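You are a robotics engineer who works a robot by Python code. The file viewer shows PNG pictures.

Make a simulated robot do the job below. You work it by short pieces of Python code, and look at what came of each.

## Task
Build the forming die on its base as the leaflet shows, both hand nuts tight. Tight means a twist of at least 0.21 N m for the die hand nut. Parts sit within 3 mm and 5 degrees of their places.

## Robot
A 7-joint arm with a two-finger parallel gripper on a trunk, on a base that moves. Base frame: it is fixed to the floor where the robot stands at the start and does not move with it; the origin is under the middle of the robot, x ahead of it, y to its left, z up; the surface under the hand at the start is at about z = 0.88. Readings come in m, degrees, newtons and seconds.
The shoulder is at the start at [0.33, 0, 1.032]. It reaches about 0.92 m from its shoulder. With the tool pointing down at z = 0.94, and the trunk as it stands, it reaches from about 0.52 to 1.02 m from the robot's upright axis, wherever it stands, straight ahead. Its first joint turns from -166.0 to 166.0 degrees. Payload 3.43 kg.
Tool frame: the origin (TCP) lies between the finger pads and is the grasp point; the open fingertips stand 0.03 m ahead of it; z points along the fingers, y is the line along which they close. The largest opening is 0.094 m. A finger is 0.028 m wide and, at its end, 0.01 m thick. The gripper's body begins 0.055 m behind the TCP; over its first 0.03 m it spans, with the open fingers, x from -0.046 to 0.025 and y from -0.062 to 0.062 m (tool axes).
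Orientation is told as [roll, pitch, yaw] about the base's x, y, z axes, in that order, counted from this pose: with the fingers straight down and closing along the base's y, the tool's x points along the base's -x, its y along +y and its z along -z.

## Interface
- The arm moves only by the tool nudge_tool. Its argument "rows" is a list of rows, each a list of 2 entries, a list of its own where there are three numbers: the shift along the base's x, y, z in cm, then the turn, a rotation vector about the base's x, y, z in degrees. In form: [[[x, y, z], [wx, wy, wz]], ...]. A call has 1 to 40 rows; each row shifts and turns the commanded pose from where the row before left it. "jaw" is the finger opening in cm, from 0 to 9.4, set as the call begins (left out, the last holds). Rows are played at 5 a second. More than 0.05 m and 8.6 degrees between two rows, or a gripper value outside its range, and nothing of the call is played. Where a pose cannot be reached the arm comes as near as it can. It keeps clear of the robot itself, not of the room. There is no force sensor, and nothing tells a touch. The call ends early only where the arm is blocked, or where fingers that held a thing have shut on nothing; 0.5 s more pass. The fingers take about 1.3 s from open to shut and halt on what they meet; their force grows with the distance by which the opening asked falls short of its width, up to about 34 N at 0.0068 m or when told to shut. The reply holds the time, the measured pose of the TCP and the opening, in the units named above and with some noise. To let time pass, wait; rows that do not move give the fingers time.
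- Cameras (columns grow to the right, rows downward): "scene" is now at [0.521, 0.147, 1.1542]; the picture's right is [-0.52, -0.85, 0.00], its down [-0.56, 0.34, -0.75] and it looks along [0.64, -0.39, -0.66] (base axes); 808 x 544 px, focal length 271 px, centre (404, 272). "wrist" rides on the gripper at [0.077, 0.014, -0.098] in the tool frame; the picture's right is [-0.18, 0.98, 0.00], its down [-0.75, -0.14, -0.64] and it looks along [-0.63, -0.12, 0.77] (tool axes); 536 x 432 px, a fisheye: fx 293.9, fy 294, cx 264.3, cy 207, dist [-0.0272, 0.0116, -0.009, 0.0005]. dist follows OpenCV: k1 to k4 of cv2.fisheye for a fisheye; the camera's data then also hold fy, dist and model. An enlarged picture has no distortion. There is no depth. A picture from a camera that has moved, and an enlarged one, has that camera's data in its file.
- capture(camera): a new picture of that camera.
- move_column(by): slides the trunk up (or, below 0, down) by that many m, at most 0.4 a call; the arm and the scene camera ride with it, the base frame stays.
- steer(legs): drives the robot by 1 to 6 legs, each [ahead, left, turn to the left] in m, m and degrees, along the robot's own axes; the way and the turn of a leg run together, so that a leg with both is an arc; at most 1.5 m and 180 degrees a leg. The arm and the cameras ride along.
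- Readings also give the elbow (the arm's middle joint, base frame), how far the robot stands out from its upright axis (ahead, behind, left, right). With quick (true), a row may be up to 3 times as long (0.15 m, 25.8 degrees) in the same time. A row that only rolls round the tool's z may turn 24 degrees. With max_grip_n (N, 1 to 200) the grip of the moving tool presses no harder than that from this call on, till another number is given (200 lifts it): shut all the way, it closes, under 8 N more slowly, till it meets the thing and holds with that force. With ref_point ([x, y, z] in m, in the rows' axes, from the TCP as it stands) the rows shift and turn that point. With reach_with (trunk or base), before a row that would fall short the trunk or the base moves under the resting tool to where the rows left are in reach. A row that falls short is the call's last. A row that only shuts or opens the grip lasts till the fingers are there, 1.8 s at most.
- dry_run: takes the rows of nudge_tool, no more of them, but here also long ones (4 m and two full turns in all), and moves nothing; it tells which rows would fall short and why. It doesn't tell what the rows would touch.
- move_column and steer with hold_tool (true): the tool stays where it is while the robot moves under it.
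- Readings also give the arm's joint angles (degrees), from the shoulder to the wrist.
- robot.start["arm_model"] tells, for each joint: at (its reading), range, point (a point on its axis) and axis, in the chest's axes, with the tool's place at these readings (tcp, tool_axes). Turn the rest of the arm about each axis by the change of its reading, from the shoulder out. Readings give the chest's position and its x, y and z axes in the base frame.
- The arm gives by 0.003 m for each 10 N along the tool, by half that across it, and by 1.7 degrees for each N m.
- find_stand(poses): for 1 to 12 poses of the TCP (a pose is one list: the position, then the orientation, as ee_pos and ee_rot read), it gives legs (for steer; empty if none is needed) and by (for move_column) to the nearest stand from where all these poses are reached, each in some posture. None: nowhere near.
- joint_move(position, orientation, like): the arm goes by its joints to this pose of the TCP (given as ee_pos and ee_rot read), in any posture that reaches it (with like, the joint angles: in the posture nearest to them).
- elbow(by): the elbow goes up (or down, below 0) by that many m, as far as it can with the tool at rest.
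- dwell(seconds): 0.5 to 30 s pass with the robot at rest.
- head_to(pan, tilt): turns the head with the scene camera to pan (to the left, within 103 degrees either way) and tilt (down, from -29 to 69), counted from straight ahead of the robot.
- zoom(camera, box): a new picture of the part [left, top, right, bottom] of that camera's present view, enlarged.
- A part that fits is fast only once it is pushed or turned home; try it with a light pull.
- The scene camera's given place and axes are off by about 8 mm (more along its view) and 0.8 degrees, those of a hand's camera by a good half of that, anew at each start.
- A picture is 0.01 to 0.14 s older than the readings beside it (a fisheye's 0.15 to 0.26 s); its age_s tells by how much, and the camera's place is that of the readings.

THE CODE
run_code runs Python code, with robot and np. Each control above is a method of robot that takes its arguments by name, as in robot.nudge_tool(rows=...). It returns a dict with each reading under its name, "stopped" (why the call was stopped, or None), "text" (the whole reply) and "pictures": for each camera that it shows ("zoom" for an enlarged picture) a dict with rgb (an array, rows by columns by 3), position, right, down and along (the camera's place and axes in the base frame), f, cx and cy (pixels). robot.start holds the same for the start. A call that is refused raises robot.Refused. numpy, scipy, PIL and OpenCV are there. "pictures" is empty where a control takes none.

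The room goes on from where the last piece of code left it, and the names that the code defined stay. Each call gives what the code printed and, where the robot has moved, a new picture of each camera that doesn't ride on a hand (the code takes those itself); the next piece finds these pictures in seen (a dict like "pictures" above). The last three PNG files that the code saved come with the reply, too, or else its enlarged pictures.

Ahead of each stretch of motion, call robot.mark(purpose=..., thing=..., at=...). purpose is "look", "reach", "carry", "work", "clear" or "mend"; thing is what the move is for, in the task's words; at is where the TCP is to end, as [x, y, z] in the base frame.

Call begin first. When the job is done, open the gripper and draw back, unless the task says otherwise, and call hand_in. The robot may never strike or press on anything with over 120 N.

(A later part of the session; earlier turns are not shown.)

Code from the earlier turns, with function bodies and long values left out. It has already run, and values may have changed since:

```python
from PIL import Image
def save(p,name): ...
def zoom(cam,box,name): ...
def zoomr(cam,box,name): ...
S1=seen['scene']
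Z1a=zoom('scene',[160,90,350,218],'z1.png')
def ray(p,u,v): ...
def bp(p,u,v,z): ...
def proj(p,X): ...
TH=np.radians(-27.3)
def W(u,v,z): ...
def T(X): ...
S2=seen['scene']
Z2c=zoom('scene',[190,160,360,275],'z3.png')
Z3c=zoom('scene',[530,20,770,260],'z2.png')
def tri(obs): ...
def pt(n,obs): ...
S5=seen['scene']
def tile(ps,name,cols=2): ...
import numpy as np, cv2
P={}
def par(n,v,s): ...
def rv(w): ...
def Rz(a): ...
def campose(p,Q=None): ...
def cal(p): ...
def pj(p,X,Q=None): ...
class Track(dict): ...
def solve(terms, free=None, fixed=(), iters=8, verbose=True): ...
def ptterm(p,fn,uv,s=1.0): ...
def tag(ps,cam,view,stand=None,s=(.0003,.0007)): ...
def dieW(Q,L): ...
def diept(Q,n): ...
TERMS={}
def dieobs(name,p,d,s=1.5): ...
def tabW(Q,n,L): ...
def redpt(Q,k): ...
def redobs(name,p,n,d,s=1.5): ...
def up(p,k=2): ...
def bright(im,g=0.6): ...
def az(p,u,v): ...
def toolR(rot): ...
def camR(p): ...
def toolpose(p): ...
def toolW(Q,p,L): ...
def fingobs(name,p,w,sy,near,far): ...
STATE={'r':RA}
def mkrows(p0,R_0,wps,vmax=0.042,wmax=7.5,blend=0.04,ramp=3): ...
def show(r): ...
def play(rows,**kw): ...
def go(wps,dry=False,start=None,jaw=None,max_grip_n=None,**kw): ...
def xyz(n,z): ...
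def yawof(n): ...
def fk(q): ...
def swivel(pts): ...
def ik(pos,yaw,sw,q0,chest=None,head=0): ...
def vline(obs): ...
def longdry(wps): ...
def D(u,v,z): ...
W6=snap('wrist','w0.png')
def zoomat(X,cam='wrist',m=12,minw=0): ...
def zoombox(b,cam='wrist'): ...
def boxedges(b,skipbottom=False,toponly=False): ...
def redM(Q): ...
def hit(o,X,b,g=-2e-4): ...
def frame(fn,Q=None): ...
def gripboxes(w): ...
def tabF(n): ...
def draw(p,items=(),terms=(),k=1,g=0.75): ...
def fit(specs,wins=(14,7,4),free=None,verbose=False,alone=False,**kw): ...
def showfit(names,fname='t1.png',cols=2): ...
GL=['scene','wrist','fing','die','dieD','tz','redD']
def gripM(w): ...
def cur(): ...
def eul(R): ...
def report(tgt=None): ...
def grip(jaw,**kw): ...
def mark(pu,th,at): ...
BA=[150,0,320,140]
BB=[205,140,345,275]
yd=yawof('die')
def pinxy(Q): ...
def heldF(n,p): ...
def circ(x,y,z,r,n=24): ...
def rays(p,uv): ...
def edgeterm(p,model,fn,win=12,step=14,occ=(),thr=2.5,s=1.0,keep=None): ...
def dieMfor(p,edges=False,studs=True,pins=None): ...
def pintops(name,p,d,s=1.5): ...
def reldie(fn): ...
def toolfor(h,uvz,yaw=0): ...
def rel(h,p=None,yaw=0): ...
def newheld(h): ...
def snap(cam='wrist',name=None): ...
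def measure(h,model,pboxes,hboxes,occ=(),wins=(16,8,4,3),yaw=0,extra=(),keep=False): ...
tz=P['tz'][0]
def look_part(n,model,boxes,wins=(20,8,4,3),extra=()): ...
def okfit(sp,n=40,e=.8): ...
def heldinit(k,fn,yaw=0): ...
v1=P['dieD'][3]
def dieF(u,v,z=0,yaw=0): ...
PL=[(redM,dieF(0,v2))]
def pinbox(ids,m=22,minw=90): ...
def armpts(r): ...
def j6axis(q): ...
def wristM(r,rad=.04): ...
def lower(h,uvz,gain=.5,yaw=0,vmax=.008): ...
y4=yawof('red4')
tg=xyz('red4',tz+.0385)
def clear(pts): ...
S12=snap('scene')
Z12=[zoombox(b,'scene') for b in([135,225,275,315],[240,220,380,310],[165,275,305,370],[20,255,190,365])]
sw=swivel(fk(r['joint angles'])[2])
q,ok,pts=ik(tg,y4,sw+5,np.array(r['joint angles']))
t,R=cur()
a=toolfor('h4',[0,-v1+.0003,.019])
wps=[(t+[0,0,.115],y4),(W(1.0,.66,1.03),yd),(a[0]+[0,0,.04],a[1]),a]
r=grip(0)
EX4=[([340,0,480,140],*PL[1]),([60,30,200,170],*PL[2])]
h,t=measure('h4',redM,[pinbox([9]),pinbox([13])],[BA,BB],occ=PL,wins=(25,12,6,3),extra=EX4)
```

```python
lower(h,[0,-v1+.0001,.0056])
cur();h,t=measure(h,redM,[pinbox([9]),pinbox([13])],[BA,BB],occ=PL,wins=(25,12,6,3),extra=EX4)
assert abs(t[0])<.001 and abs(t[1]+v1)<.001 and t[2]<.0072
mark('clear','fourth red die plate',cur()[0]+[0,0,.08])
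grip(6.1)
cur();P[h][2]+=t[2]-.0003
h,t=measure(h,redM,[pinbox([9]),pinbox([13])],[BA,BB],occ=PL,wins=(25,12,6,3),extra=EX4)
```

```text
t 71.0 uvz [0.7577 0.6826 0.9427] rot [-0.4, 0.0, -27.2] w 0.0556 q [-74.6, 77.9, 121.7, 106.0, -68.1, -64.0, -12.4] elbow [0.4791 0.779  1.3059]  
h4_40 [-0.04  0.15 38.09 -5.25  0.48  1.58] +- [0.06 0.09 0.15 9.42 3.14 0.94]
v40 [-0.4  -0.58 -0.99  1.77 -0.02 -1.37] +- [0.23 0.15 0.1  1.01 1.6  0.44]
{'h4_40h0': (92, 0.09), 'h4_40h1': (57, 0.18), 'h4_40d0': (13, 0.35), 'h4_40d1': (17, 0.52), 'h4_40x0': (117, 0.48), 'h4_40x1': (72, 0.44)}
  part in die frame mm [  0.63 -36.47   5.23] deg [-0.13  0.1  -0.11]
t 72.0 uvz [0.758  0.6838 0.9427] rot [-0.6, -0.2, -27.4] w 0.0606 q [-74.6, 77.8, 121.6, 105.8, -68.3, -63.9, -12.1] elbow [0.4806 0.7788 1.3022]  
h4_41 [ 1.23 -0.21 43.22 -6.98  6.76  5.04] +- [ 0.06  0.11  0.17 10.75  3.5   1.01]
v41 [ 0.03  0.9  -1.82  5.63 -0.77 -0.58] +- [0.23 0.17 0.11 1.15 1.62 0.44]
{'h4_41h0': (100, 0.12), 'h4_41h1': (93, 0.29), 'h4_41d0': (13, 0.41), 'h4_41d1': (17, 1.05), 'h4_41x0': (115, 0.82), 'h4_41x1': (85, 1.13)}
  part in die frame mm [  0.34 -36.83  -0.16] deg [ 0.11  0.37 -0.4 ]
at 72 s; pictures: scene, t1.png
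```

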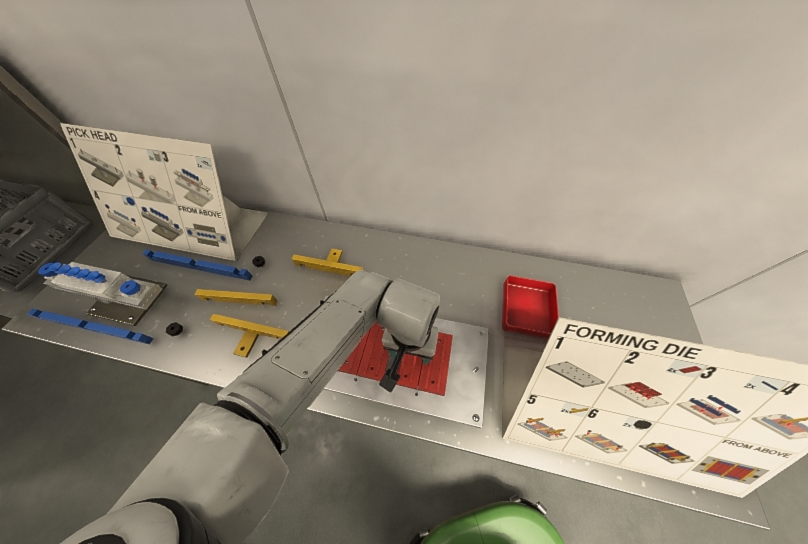

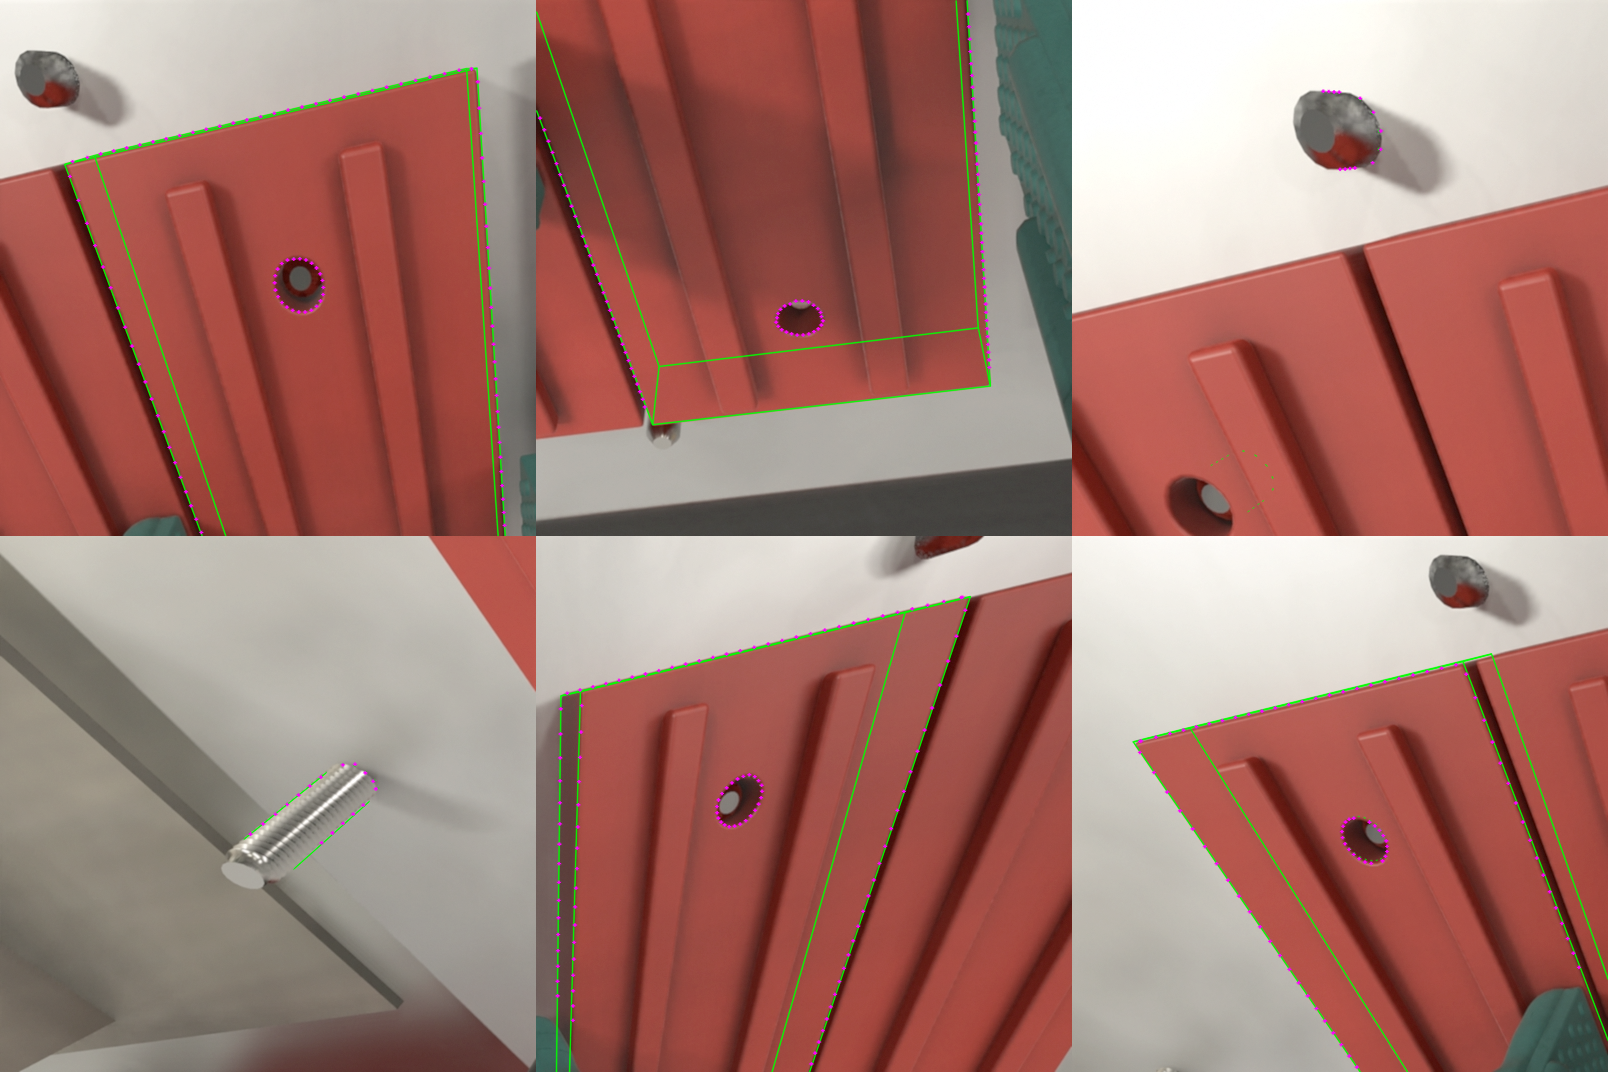

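```python
PL.append((redM,dieF(0,-v1)))
def prism(prof,b):
    E=[];n=len(prof)
    for i in range(n):
        (x0,z0),(x1,z1)=prof[i],prof[(i+1)%n]
        E+=[[(x0,s*b,z0),(x1,s*b,z1)] for s in(1,-1)]+[[(x0,-b,z0),(x0,b,z0)]]
    return E
par('railD',[.157,.008,.03,.132,.009,.015],[.01,.002,.005,.01,.002,.003])
def railM(Q):
    a,b,H,n,w,d=Q['railD'];prof=[(-a,0),(-a,H)]
    for c in(-n,0,n): prof+=[(c-w,H),(c-w,d),(c+w,d),(c+w,H)]
    prof+=[(a,H),(a,0)]
    return np.array(prism(prof,b)),[(-a,a,-b,b,0,d)]+[(x0,x1,-b,b,0,H) for x0,x1 in[(-a,-n-w),(-n+w,-w),(w,n-w),(n+w,a)]]
par('barD',[.098,.008,.03,.074,.009,.015],[.01,.002,.005,.003,.002,.003]);par('tabD',[.013,.06,.008,.048,.0047],[.003,.01,.003,.005,.001])
def barM(Q):
    a,b,H,n,w,d=Q['barD'];prof=[(-a,H),(-a,0)]
    for c in(-n,n): prof+=[(c-w,0),(c-w,d),(c+w,d),(c+w,0)]
    prof+=[(a,0),(a,H)]
    return np.array(prism(prof,b)),[(-a,a,-b,b,d,H)]+[(x0,x1,-b,b,0,H) for x0,x1 in[(-a,-n-w),(-n+w,n-w),(n+w,a)]]
def endM(Q):
    E,B=barM(Q);w,l,t,hy,r=Q['tabD'];bx=(-w,w,Q['barD'][1],l,0,t)
    return np.vstack([E,boxedges(bx),circ(0,hy,t,r)]),B+[bx]
par('nutD',[.014,.009,.022,.0042,.008],[.003,.003,.004,.001,.002]) # apothem, knob bottom, top, hole r, collar r
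def nutM(Q):
    a,z0,z1,r,rc=Q['nutD'];Rr=a/np.cos(np.pi/8);c=[(Rr*np.cos(t),Rr*np.sin(t)) for t in np.pi/8+np.arange(8)*np.pi/4];E=[]
    for i in range(8): E+=[[c[i]+(z,),c[(i+1)%8]+(z,)] for z in(z0,z1)]+[[c[i]+(z0,),c[i]+(z1,)]]
    s=a*np.tan(np.pi/8);m=(a+s)/2
    return np.array(E+circ(0,0,z1,r,12)),[('oct',a,z0,z1)]
_hit=hit
def hit(o,X,b,g=-2e-4):
    if b[0]!='oct': return _hit(o,X,b,g)
    _,a,z0,z1=b;N=np.array([[np.cos(t),np.sin(t),0] for t in np.arange(4)*np.pi/4]+[[0,0,1]]).T
    lo=np.array([-a]*4+[z0])-g;hi=np.array([a]*4+[z1])+g;d=(X-o)@N;d=np.where(np.abs(d)<1e-12,1e-12,d);oo=o@N
    t0=(lo-oo)/d;t1=(hi-oo)/d;tn=np.minimum(t0,t1).max(1);tf=np.maximum(t0,t1).min(1)
    return (tn<tf)&(tn<0.9995)&(tf>0)
def cornerobs(name,p,n,dn,d,s=1.5):
    sg={'p':1,'m':-1};ks=list(d)
    def L(Q):
        Dm=Q[dn];return [[0,Q['tabD'][3],Q['tabD'][2]] if k=='h' else [sg[k[1]]*Dm[0],sg[k[2]]*Dm[1],Dm[2] if k[0]=='t' else 0] for k in ks]
    TERMS[name]=ptterm(p,lambda Q:tabW(Q,n,L(Q)),[d[k] for k in ks],s)
# yaw -90 in table frame: x to the right (-v), y away (+u)
for n,q in dict(rail1=(.67,1.44,-90),rail2=(.88,1.29,-90),mid=(.79,1.1,-85),endA=(.96,.94,-88),endB=(.73,1.03,88),nut1=(.69,1.21,0),nut2=(.91,1.11,0)).items(): par(n,list(W(q[0],q[1],0)[:2])+[TH+np.radians(q[2])],[.05,.05,.5])
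cornerobs('c1',Z12[0],'rail2','railD',dict(tmm=(43,179),tmp=(65,154),tpm=(628,296),tpp=(645,267),bpm=(665,334),bpp=(680,308)))
cornerobs('c2',Z12[3],'rail1','railD',dict(tmm=(32,292),tmp=(62,265),tpm=(564,417),tpp=(585,386),bpm=(615,436),bpp=(635,406)))
cornerobs('c3',Z12[2],'mid','barD',dict(tmm=(171,113),tmp=(187,82),tpm=(606,146),tpp=(618,112),bpm=(637,177),bpp=(648,146)))
cornerobs('c4',Z12[2],'endB','barD',dict(tpp=(258,255),tpm=(279,222),tmp=(694,358),tmm=(709,321),bmp=(723,382),bmm=(738,348),h=(446,421)))
cornerobs('c5',Z12[1],'endA','barD',dict(tmm=(297,237),tmp=(310,211),tpm=(698,314),tpp=(705,286),bpm=(706,351),h=(547,208)))
TERMS['c6']=ptterm(Z12[2],lambda Q:tabW(Q,'nut1',[0,0,Q['nutD'][2]]),[(46,306)],1.5)
TERMS['c7']=ptterm(Z12[1],lambda Q:tabW(Q,'nut2',[0,0,Q['nutD'][2]]),[(102,245)],1.5)
TERMS['c8']=ptterm(Z1a,lambda Q:np.vstack([tabW(Q,n,[0,0,Q['nutD'][2]]) for n in('nut1','nut2')]),[(351,314),(717,257)],2)
cornerobs('c9',Z1a,'endB','barD',dict(tpp=(465,307),tpm=(487,300),bmp=(677,437),bmm=(695,428),h=(508,403)),2)
cornerobs('c10',Z3c,'endB','barD',dict(h=(310,350)),2);cornerobs('c11',Z3c,'endA','barD',dict(h=(644,450)),2)
solve(TERMS,verbose=False)
MOD=dict(rail1=railM,rail2=railM,mid=barM,endA=endM,endB=endM,nut1=nutM,nut2=nutM)
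sp={}
for k,(p,ns) in enumerate([(Z12[0],'rail2 nut2'),(Z12[1],'endA nut2'),(Z12[2],'mid endB nut1'),(Z12[3],'rail1 nut1'),(Z1a,'rail1 rail2 mid endB nut1 nut2'),(Z3c,'rail1 rail2 mid endA endB nut1 nut2')]):
    for n in ns.split(): sp[f'e{k}{n}']=(p,MOD[n],tabF(n),dict(occ=[(MOD[m],tabF(m)) for m in MOD if m!=n],step=8))
sp['eW6']=(W6,endM,tabF('endA'),dict(s=.5,step=6))
fit(sp,wins=(9,5,3),verbose=GL+['railD','barD','tabD','nutD']+list(MOD))
for n in MOD: print(n,T(xyz(n,0)),yawof(n)-np.degrees(TH))
tile([draw(p,[(MOD[n],tabF(n)) for n in MOD]) for p in Z12],'t1.png')
Z=cal(Z12[3]);A,B,C=cal(Z1a),cal(Z2c),cal(Z3c)
pt('pick nut',[(A,310,126),(B,342,175),(C,362,140),(Z,511,161)])
pt('pick corner near',[(A,306,210),(B,338,250),(C,324,184),(Z,577,259)])
pt('pick corner far',[(A,388,192),(B,411,228),(C,372,186),(Z,660,156)])
pt('cup',[(A,245,69),(B,281,117),(Z,346,107)])
pt('block near',[(A,239,123),(B,279,175),(Z,400,197)])
pt('block far',[(A,318,108),(B,340,155),(Z,482,93)])
print('plate',[T(bp(Z,*q,tz+.006)) for q in[(313,290),(545,343),(694,146)]])
print('leaf2',T(bp(cal(Z12[0]),581,220,tz+.003)),T(bp(cal(Z12[0]),0,107,tz+.003)))
pt('leaf2 tr',[(cal(S1),334,46),(cal(S2),345,132),(cal(S12),212,141),(cal(S5),163,74)]);
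```

```text
barD [97.69  7.79 33.05 73.94  8.72 17.02] +- [0.23 0.07 0.23 0.4  0.37 0.56]
die [1002.92  291.63  898.2  -474.95] +- [0.37 0.35 0.72 0.96]
dieD [103.84 203.91  45.03  36.8   94.27  73.99  65.97 179.9    9.23  27.  ] +- [0.28 0.37 0.07 0.07 0.16 0.1  0.11 0.25 0.18 0.21]
endA [ 1276.93   411.14 -2046.2 ] +- [0.58 0.53 2.36]
endB [1147.95  606.22 1092.29] +- [0.71 0.7  2.09]
fing [13.64  0.8  29.97] +- [0.09 0.2  0.38]
mid [ 1241.36   646.26 -1907.14] +- [0.8  0.77 2.26]
nut1 [1192.28  787.1  -701.06] +- [ 0.97  1.   29.27]
nut2 [1344.02  595.47 -705.9 ] +- [ 0.87  0.75 34.34]
nutD [14.77  7.53 20.6   4.16  8.  ] +- [0.1  0.36 0.31 0.13 2.  ]
rail1 [ 1250.69   983.4  -2034.41] +- [1.31 1.45 1.71]
rail2 [ 1373.97   757.56 -2044.44] +- [1.12 1.02 1.99]
railD [154.24   7.83  33.07 130.67   8.73  16.54] +- [0.51 0.09 0.28 0.57 0.36 0.59]
redD [64.98 27.94 13.44 45.12 59.   11.5   2.5   3.    3.59] +- [0.1  0.04 0.1  0.08 5.   3.   1.   2.   0.02]
scene [  2.33  -0.37 -15.83  -0.43  -8.01   0.73] +- [0.67 0.87 0.97 1.31 1.23 1.28]
tabD [15.92 64.81  9.44 48.9   4.76] +- [0.21 0.39 0.28 0.27 0.21]
tz [879.04] +- [0.67]
wrist [ 2.11  2.03 12.55 -4.24  0.26 -3.12] +- [0.16 0.3  0.66 0.91 1.01 0.85]
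{'e0rail2': (288, 0.16), 'e0nut2': (45, 0.1), 'e1endA': (231, 0.17), 'e1nut2': (45, 0.08), 'e2mid': (196, 0.13), 'e2endB': (282, 0.18), 'e2nut1': (62, 0.37), 'e3rail1': (228, 0.21), 'e3nut1': (46, 0.27), 'e4rail1': (126, 0.25), 'e4rail2': (109, 0.19), 'e4mid': (99, 0.42), 'e4endB': (176, 0.33), 'e4nut1': (28, 0.12), 'e4nut2': (24, 0.15), 'e5rail1': (59, 0.15), 'e5rail2': (76, 0.16), 'e5mid': (66, 0.36), 'e5endA': (117, 0.22), 'e5endB': (102, 0.22), 'e5nut1': (19, 0.21), 'e5nut2': (20, 0.24), 'eW6': (140, 0.17)}
rail1 [0.6604 1.4475 0.    ] -89.26338244874738
rail2 [0.8735 1.3034 0.    ] -89.83759506348281
mid [0.8067 1.1436 0.    ] -81.9713082430008
endA [0.9461 0.951  0.    ] -89.93865479132661
endB [0.742  1.0652 0.    ] 89.88358894454231
nut1 [0.6985 1.2463 0.    ] -12.867569657613185
nut2 [0.9212 1.1456 0.    ] -13.144901895407624
pick nut [0.7468 1.3172 0.9927] [1.2, 2.1, 2.3, 2.8]
pick corner near [0.7191 1.2979 0.9518] [2.5, 3.3, 2.7, 2.2]
pick corner far [0.7764 1.2997 0.9494] [2.7, 4.1, 2.8, 2.8]
cup [0.7464 1.3781 1.0199] [1.1, 1.5, 1.0]
block near [0.7187 1.3494 0.9957] [0.6, 1.3, 1.5]
block far [0.7731 1.3593 0.992 ] [4.3, 6.4, 4.2]
plate [array([0.6868, 1.4989, 0.8855]), array([0.6884, 1.3568, 0.8855]), array([0.807 , 1.3602, 0.8855])]
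leaf2 [0.9148 1.2194 0.8825] [0.9135 1.5515 0.8825]
leaf2 tr [1.0702 1.2246 1.1436] [0.6, 0.9, 2.9, 1.3]
at 72 s; pictures: t1.png
```

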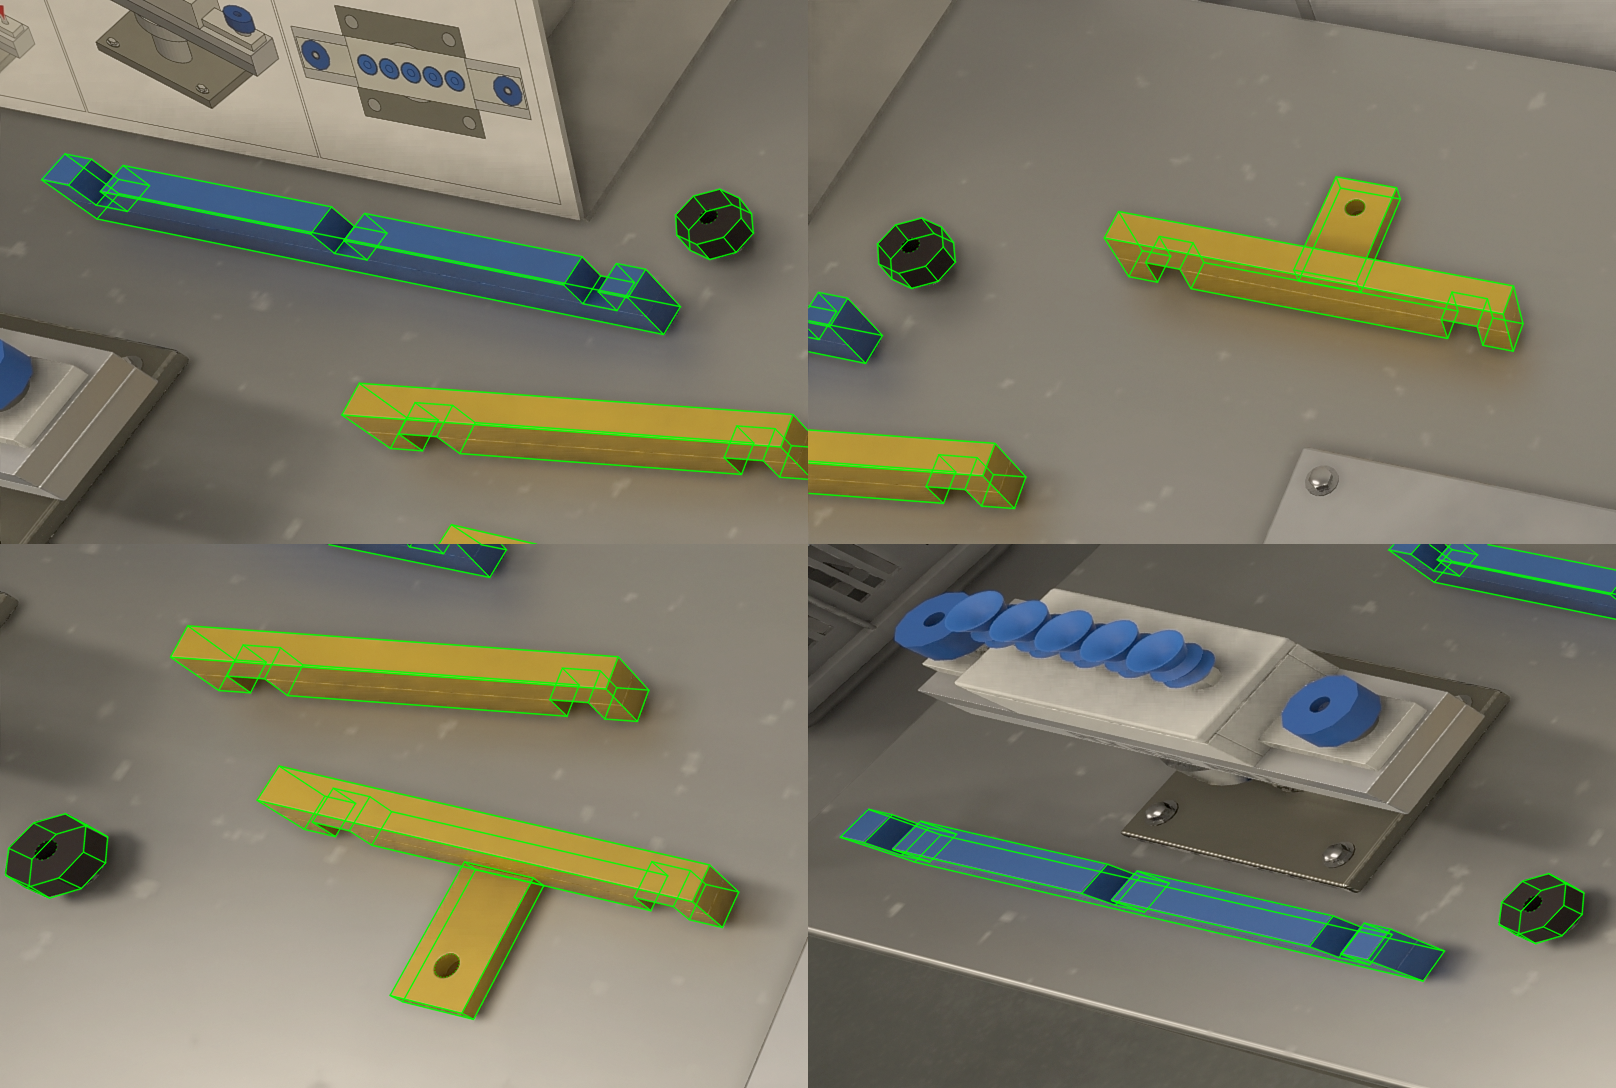

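```python
t,R=cur();q=cal(STATE['wrist'])
for uv in[(75,686),(1000,625),(125,561),(925,475),(52,835),(1030,790)]:
    d=ray(q,uv[0]/2-.5,uv[1]/2-.5)@R;o=(q['position']-t)@R;print([(o+d*(x-o[0])/d[0]).round(4) for x in(.02,.025)])
go([(t+[0,0,.06],yd),(W(.80,.70,1.07),yd-90)],blend=.03) if False else None
wps=[(t+[0,0,.07],yd),(W(.83,.72,1.07),yd-90)]
go(wps,blend=.04,dry=True)
go(wps,blend=.04)
mark('reach','first blue side rail',xyz('rail2',.926))
d=W(.005,.53,0);hd=np.radians(STATE['r']['robot x, y, heading'][2]);d=Rz(-hd)@d
r=robot.steer(legs=[[float(d[0]),float(d[1]),0]]);STATE['r']=r;print(r['text'])
par('st2',[0,0,0],[.004,.004,.004]);STATE['stand']='st2'
W13=snap('wrist','w0.png');report()
```

```text
[array([ 0.02  , -0.0522, -0.0731]), array([ 0.025 , -0.0452, -0.0749])]
[array([ 0.02  ,  0.0501, -0.0728]), array([ 0.025 ,  0.0463, -0.0745])]
[array([ 0.02  , -0.0525, -0.0525]), array([ 0.025 , -0.0454, -0.0565])]
[array([ 0.02  ,  0.05  , -0.0528]), array([ 0.025 ,  0.0462, -0.0567])]
[array([ 0.02  , -0.0483, -0.0937]), array([ 0.025 , -0.0417, -0.0932])]
[array([ 0.02  ,  0.0472, -0.0894]), array([ 0.025 ,  0.0437, -0.0894])]
16 every row is in reach
t 75.7 uvz [0.8293 0.7195 1.0705] rot [0.0, -0.5, -117.2] w 0.0607 q [-70.3, 81.1, 101.8, 102.6, -79.1, -80.5, 83.5] elbow [0.5109 0.7861 1.338 ]  
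t: 78.9
ee_pos: [1.3149, 0.7216, 1.0702]
ee_rot: [0.0, -0.5, -117.2]
grip_width: 0.0607
joint angles: [-70.4, 81.0, 101.8, 102.6, -79.1, -80.5, 83.4]
elbow: [1.0633, 0.9284, 1.3331]
trunk travel left (down, up): [-0.596, 0.014]
robot x, y, heading: [0.5772, 0.5965, -0.1]
stands out: [0.825, 0.45, 0.405, 0.324]
chest position: [0.9075, 0.596, 1.4006]
chest axes: [[1.0, 0.0015, -0.0003], [-0.0015, 1.0, -0.0002], [0.0003, 0.0002, 1.0]]
head pan, tilt: [-15.0, 58.1]
  tool uvz [0.8386 1.2436 1.0691] rpy [  -0.     -0.6  -117.32]
at 79 s; pictures: scene, w0.png
```

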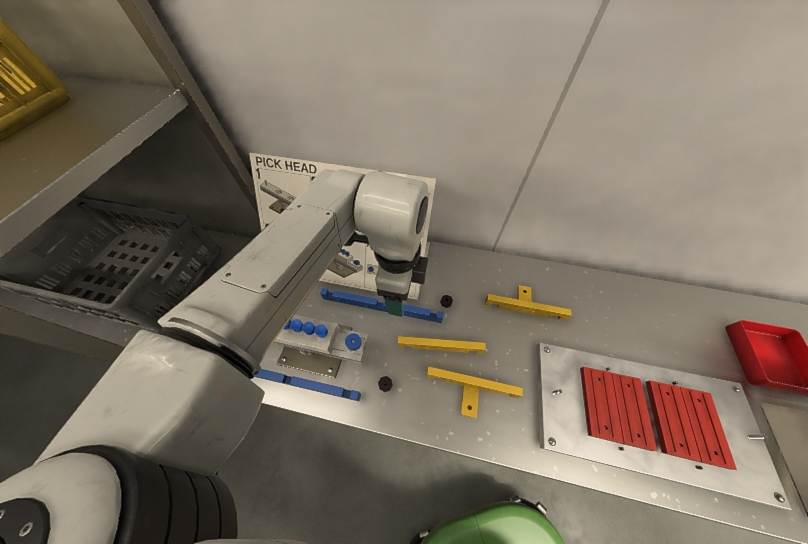

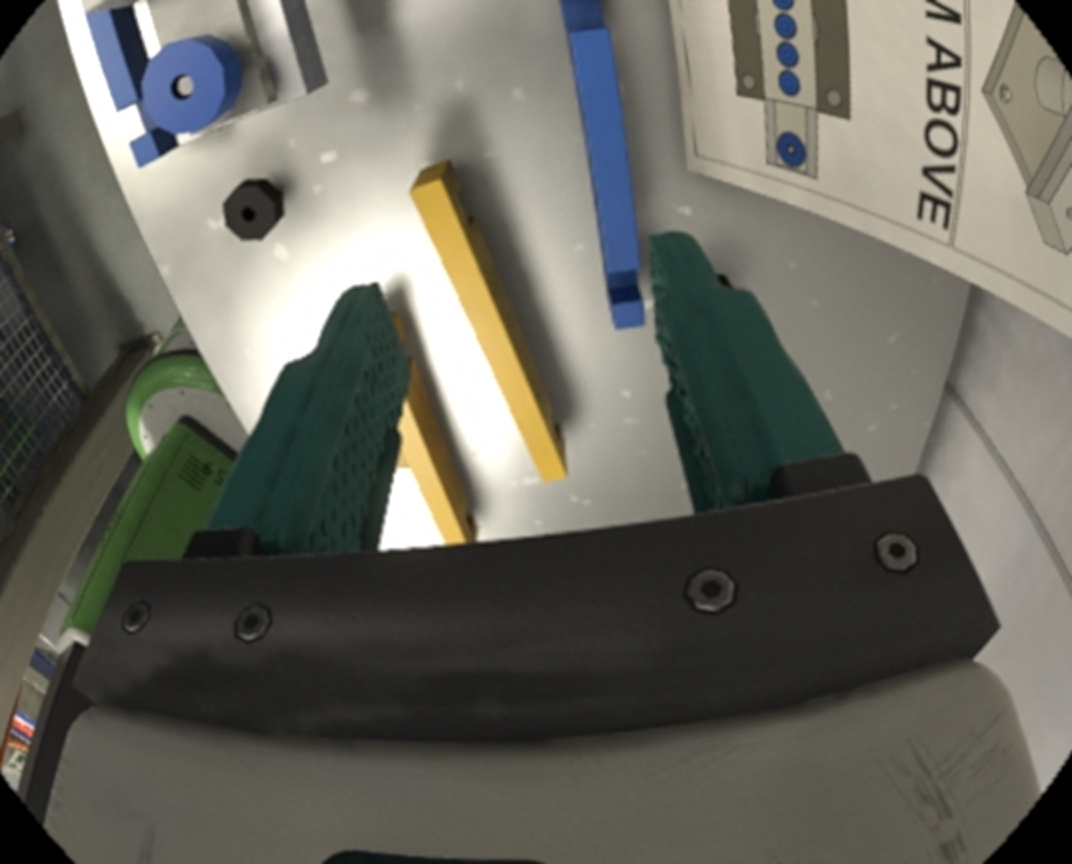

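```python
S13=snap('scene');Z13=[zoombox(b,'scene') for b in([370,320,540,430],[400,260,580,350],[530,335,680,465],[640,365,800,510])]
zw=[zoombox(b) for b in([250,0,350,170],[90,65,240,245],[85,60,175,150])]
OC=lambda n:[(MOD[m],tabF(m)) for m in MOD if m!=n]
sp={}
for k,(p,ns) in enumerate([(Z13[0],'mid endB nut1'),(Z13[1],'endA nut2'),(zw[0],'rail2'),(zw[1],'mid'),(zw[2],'nut1')]):
    for n in ns.split(): sp[f'g{k}{n}']=(p,MOD[n],tabF(n),dict(occ=OC(n),step=8))
for k in(2,3): sp[f'g{k}die']=(Z13[k],dieMfor(Z13[k]),dieW,dict(occ=PL))
for k,i in((2,0),(2,1),(3,2),(3,3)): sp[f'g{k}pl{i}']=(Z13[k],*PL[i],dict(occ=PL[:i]+PL[i+1:],s=1.5))
fit(sp,wins=(20,12,8),free=['st2',S13['view'],W13['view']],alone=True)
fit(sp,wins=(5,3),verbose=GL+['st2','railD','barD','tabD','nutD',S13['view'],W13['view']])
tile([draw(p,OC('')+PL) for p in Z13],'t1.png')
tz=P['tz'][0];yd=yawof('die')
for n in MOD: print(n,T(xyz(n,0)),yawof(n)-np.degrees(TH))
```

```text
{'g0mid': (167, 0.13), 'g0endB': (252, 0.2), 'g0nut1': (38, 0.5), 'g1endA': (209, 0.5), 'g1nut2': (35, 0.25), 'g2rail2': (180, 0.33), 'g3mid': (87, 0.43), 'g4nut1': (90, 0.75), 'g2die': (46, 0.29), 'g3die': (63, 0.27), 'g2pl0': (128, 0.62), 'g2pl1': (109, 0.54), 'g3pl2': (109, 0.44), 'g3pl3': (127, 0.37)}
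barD [97.78  7.79 33.04 74.02  8.8  17.  ] +- [0.16 0.05 0.2  0.3  0.29 0.51]
die [1002.83  291.59  898.41 -475.1 ] +- [0.35 0.35 0.69 0.94]
dieD [103.81 203.86  45.02  36.8   94.25  73.97  65.96 179.85   9.21  26.98] +- [0.27 0.34 0.06 0.06 0.15 0.09 0.09 0.21 0.18 0.21]
fing [13.64  0.82 29.98] +- [0.09 0.2  0.38]
nutD [14.78  7.45 20.54  4.18  8.  ] +- [0.06 0.28 0.23 0.09 2.  ]
railD [154.54   7.88  33.06 130.88   8.71  16.51] +- [0.34 0.07 0.25 0.4  0.17 0.55]
redD [64.98 27.94 13.48 45.12 59.   11.5   2.5   3.    3.58] +- [0.09 0.04 0.1  0.07 5.   3.   1.   2.   0.02]
scene [  2.59  -0.32 -15.88  -0.12  -8.29   1.26] +- [0.62 0.75 0.9  1.12 1.1  1.16]
st2 [-0.08 -0.19  0.26] +- [1.14 0.95 1.6 ]
tabD [15.94 64.85  9.37 48.94  4.82] +- [0.18 0.32 0.26 0.23 0.18]
tz [879.02] +- [0.66]
v42 [ 0.03  0.4  -0.24  0.4  -0.32 -0.13] +- [0.7  0.68 0.48 1.76 1.73 1.57]
v43 [-0.04 -0.41 -0.23  0.23 -0.79 -0.5 ] +- [0.7  0.68 0.61 1.18 1.26 1.52]
wrist [ 2.1   2.07 12.5  -4.07  0.27 -2.98] +- [0.16 0.29 0.65 0.89 0.99 0.83]
{'g0mid': (167, 0.12), 'g0endB': (246, 0.19), 'g0nut1': (38, 0.15), 'g1endA': (208, 0.17), 'g1nut2': (35, 0.12), 'g2rail2': (183, 0.19), 'g3mid': (93, 0.3), 'g4nut1': (90, 0.23), 'g2die': (45, 0.19), 'g3die': (62, 0.25), 'g2pl0': (128, 0.22), 'g2pl1': (109, 0.43), 'g3pl2': (109, 0.42), 'g3pl3': (127, 0.4)}
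rail1 [0.6608 1.4488 0.    ] -89.29510837733548
rail2 [0.874  1.3042 0.    ] -89.89041389087964
mid [0.807  1.1442 0.    ] -82.03088246361672
endA [0.9463 0.9513 0.    ] -89.97909314355037
endB [0.7423 1.0658 0.    ] 89.83782171912162
nut1 [0.6989 1.2472 0.    ] -16.07520692829868
nut2 [0.9216 1.1462 0.    ] -13.066110858304445
at 79 s; pictures: t1.png
```

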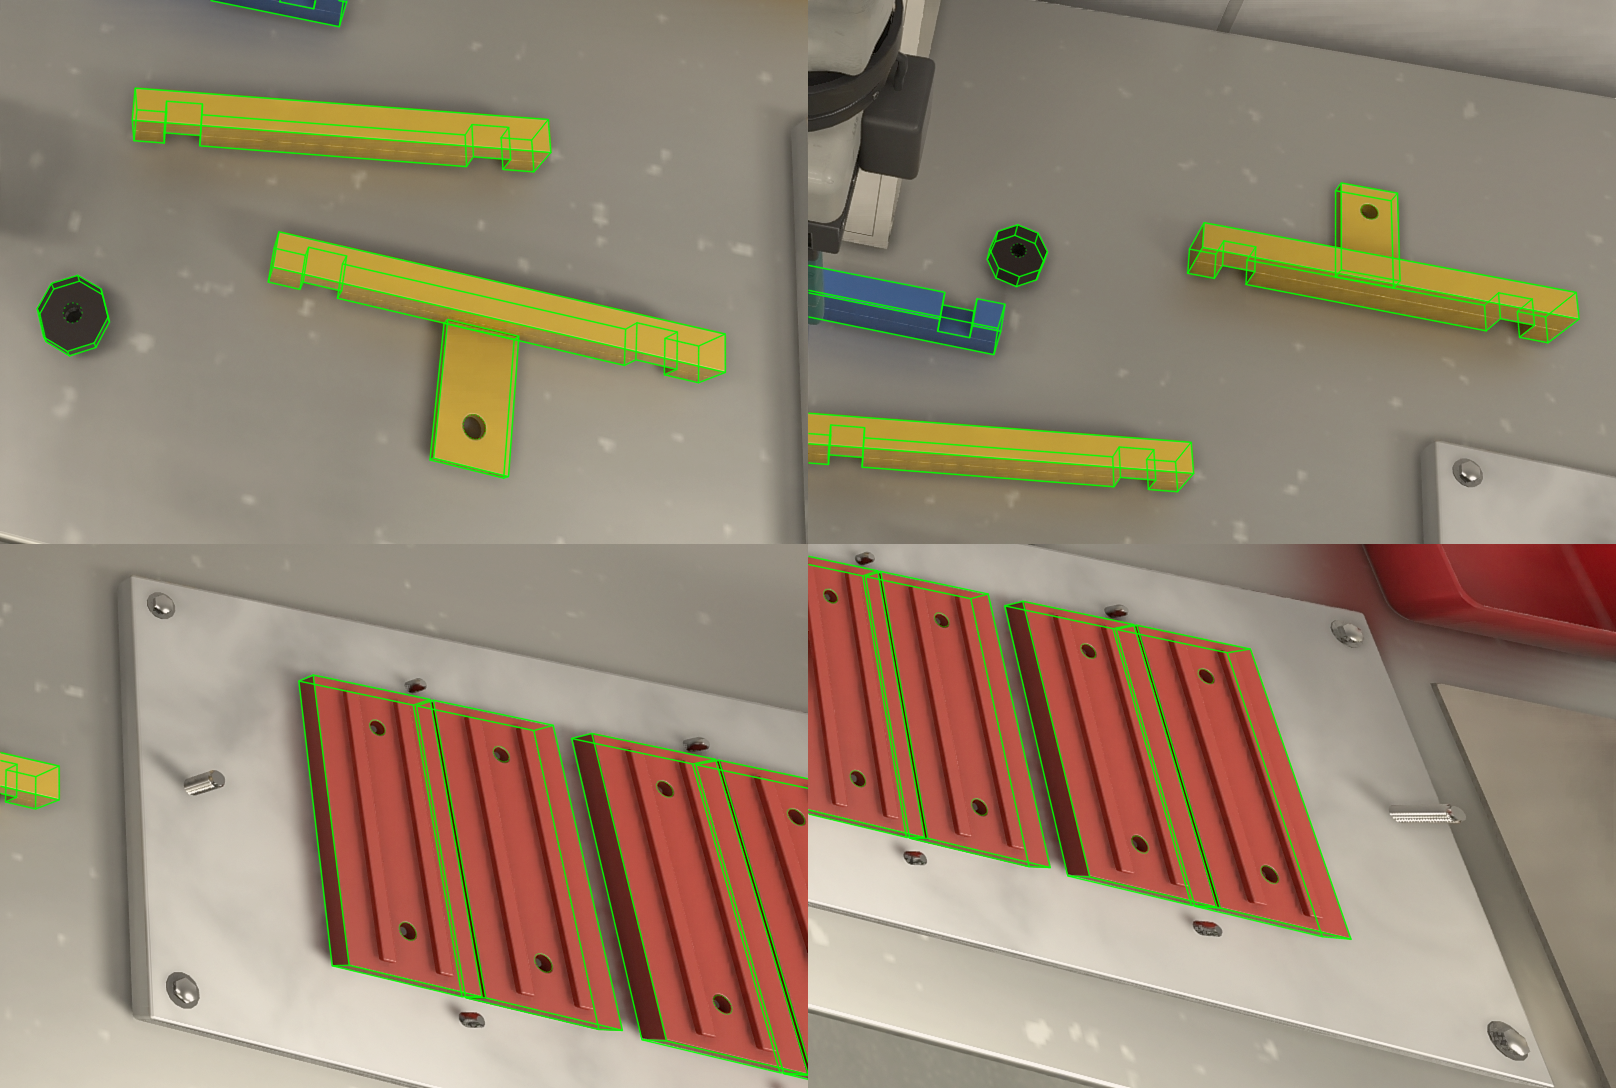

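```python
tg=xyz('rail2',tz+.0465);yr=yawof('rail2');ru=P['dieD'][5]
longdry([(tg+[0,0,.06],yr),(tg,yr),(tg+[0,0,.08],yr),(D(ru,0,.11),yd-90),(D(ru,0,.046),yd-90),(D(ru,0,.12),yd-90),(W(.65,1.15,1.04),yd-90),(xyz('rail1',1.0),yd-90),(xyz('rail1',.925),yd-90),(xyz('rail1',1.0),yd-90),(D(-ru,0,.11),yd-90),(D(-ru,0,.046),yd-90)])
go([(tg+[0,0,.08],yr),(tg+[0,0,.03],yr)],blend=.04,jaw=3.2)
look_part('rail2',railM,[[190,0,310,120],[205,100,325,220]],extra=[([60,160,200,300],barM,'mid')]);report(tg)
```

```text
every row is in reach
t 80.6 uvz [0.8729 1.304  0.9562] rot [0.1, 0.0, -117.3] w 0.0317 q [-63.6, 71.4, 105.6, 78.8, -73.8, -71.8, 97.0] elbow [0.5636 1.2923 1.2751]  
v44 [ 0.18 -1.04 -1.83 -0.12  0.54 -1.08] +- [0.27 0.31 0.42 1.77 1.6  0.78]
{'rail2_44_0': (137, 0.38), 'rail2_44_1': (144, 0.32)}
  tool uvz [0.8737 1.3027 0.954 ] rpy [   0.05    0.19 -117.27] err mm [-0.29 -1.47 28.48]
at 81 s; pictures: scene, w0.png, t1.png
```

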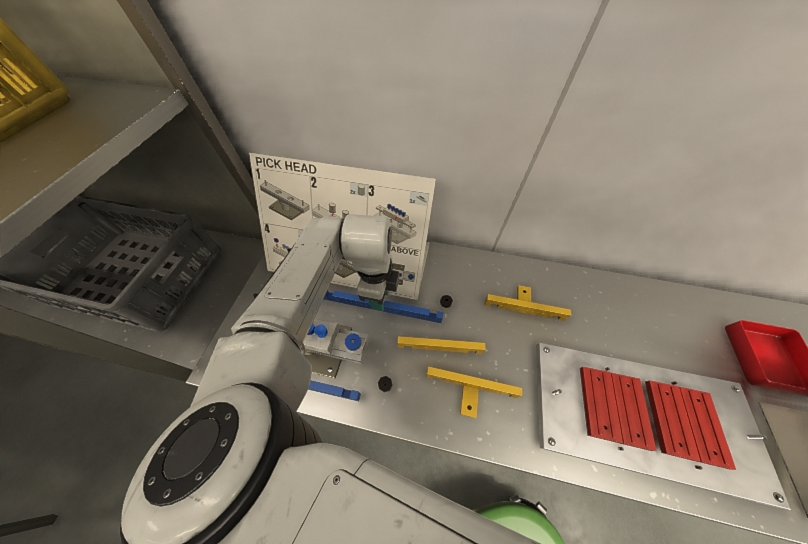

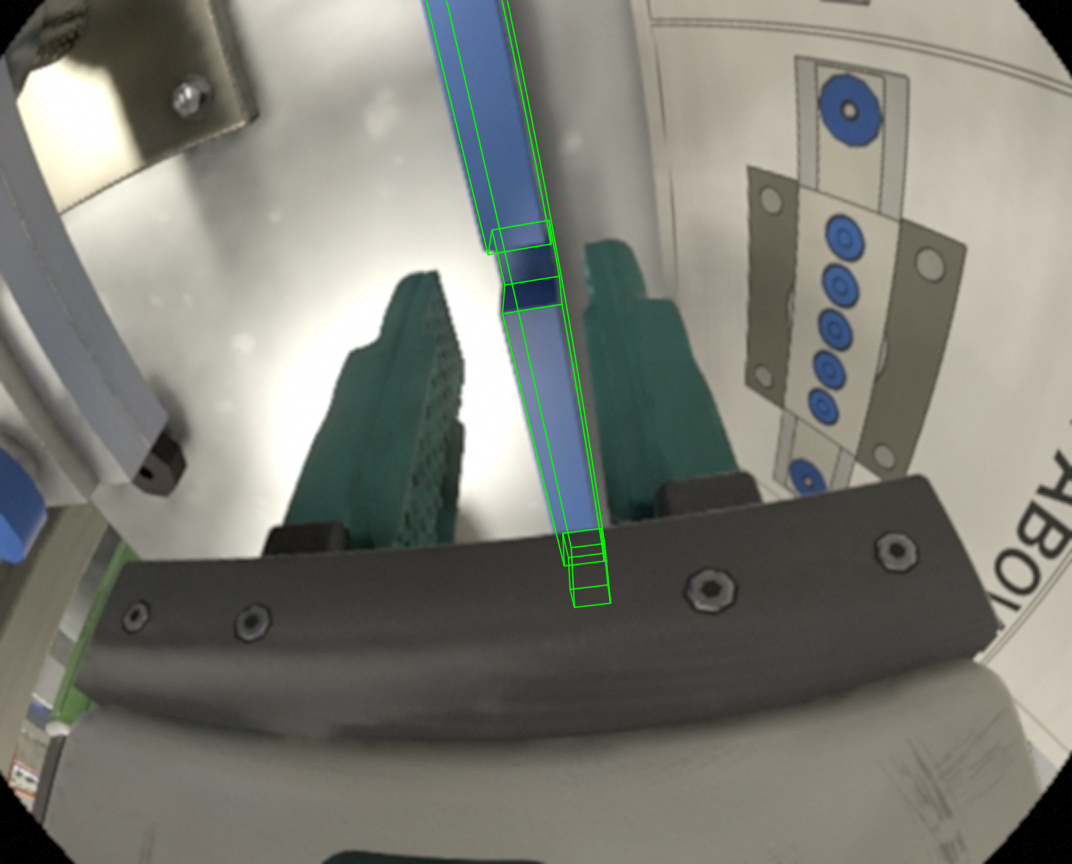

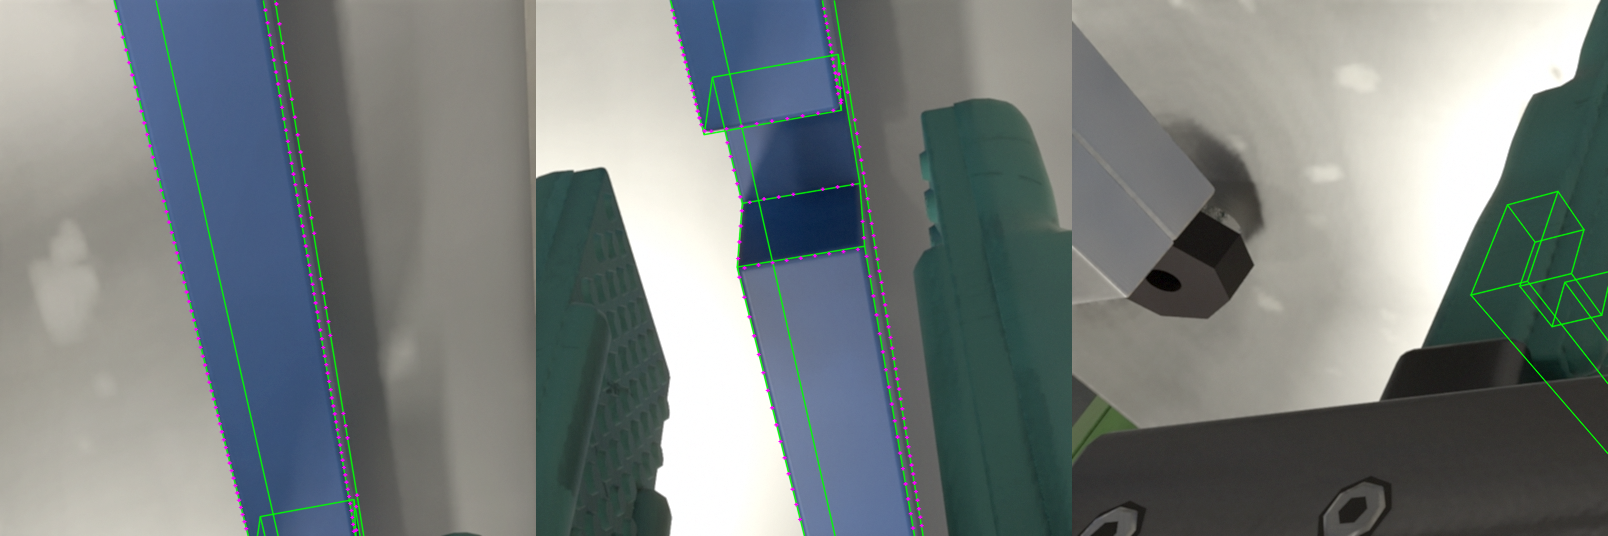

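```python
RB=[[185,0,305,120],[210,115,335,240]]
go([(tg+[0,0,.0005],yr)],vmax=.015)
look_part('rail2',railM,RB);report(tg)
assert okfit(STATE['sp'],30,1.0)
heldinit('h5',tabF('rail2'));P['h5'][2]-=.0005
t,R=cur()
a=toolfor('h5',[ru+.0005,0,.017],-90)
mark('carry','first blue side rail',a[0]-[0,0,.017])
r=grip(0);assert .011<r['grip_width']<.018
go([(t+[0,0,.085],yr),(a[0]+[0,0,.045],a[1]),a],start=(t,R),blend=[.03,.02],vmax=.038);report(a[0])
Image.fromarray(draw(STATE['wrist'],[(railM,heldF('h5',STATE['wrist']))]+PL,k=2)).save('w0.png')
```

```text
t 82.4 uvz [0.8724 1.3062 0.9284] rot [0.1, 0.1, -117.3] w 0.0317 q [-62.8, 68.8, 106.2, 75.0, -72.4, -69.8, 99.0] elbow [0.5676 1.287  1.2586]  
v45 [ 0.87 -0.85 -0.56 -0.42 -0.83  0.27] +- [0.22 0.27 0.29 1.78 1.56 0.72]
{'rail2_45_0': (143, 0.1), 'rail2_45_1': (149, 0.11)}
  tool uvz [0.8737 1.3045 0.9267] rpy [   0.08    0.13 -117.25] err mm [-0.28  0.31  1.22]
[-0.0004  0.      0.0477  0.      0.      0.    ] [ 0.0812 -0.1325 -0.0589]
t 83.2 uvz [0.8726 1.3062 0.928 ] rot [0.1, 0.1, -117.3] w 0.0158 q [-62.8, 68.7, 106.2, 74.8, -72.4, -69.7, 99.1] elbow [0.5676 1.287  1.2586]  
t 87.9 uvz [0.8316 0.7202 0.9637] rot [0.0, -0.3, -117.2] w 0.0158 q [-2.1, 51.1, 97.5, 107.0, -50.8, -94.7, 11.5] elbow [0.8001 1.0497 1.1614]  
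  tool uvz [0.8315 0.7206 0.9638] rpy [  -0.     -0.2  -117.26] err mm [-0.34  1.07  1.15]
at 88 s; pictures: scene, t1.png, w0.png
```

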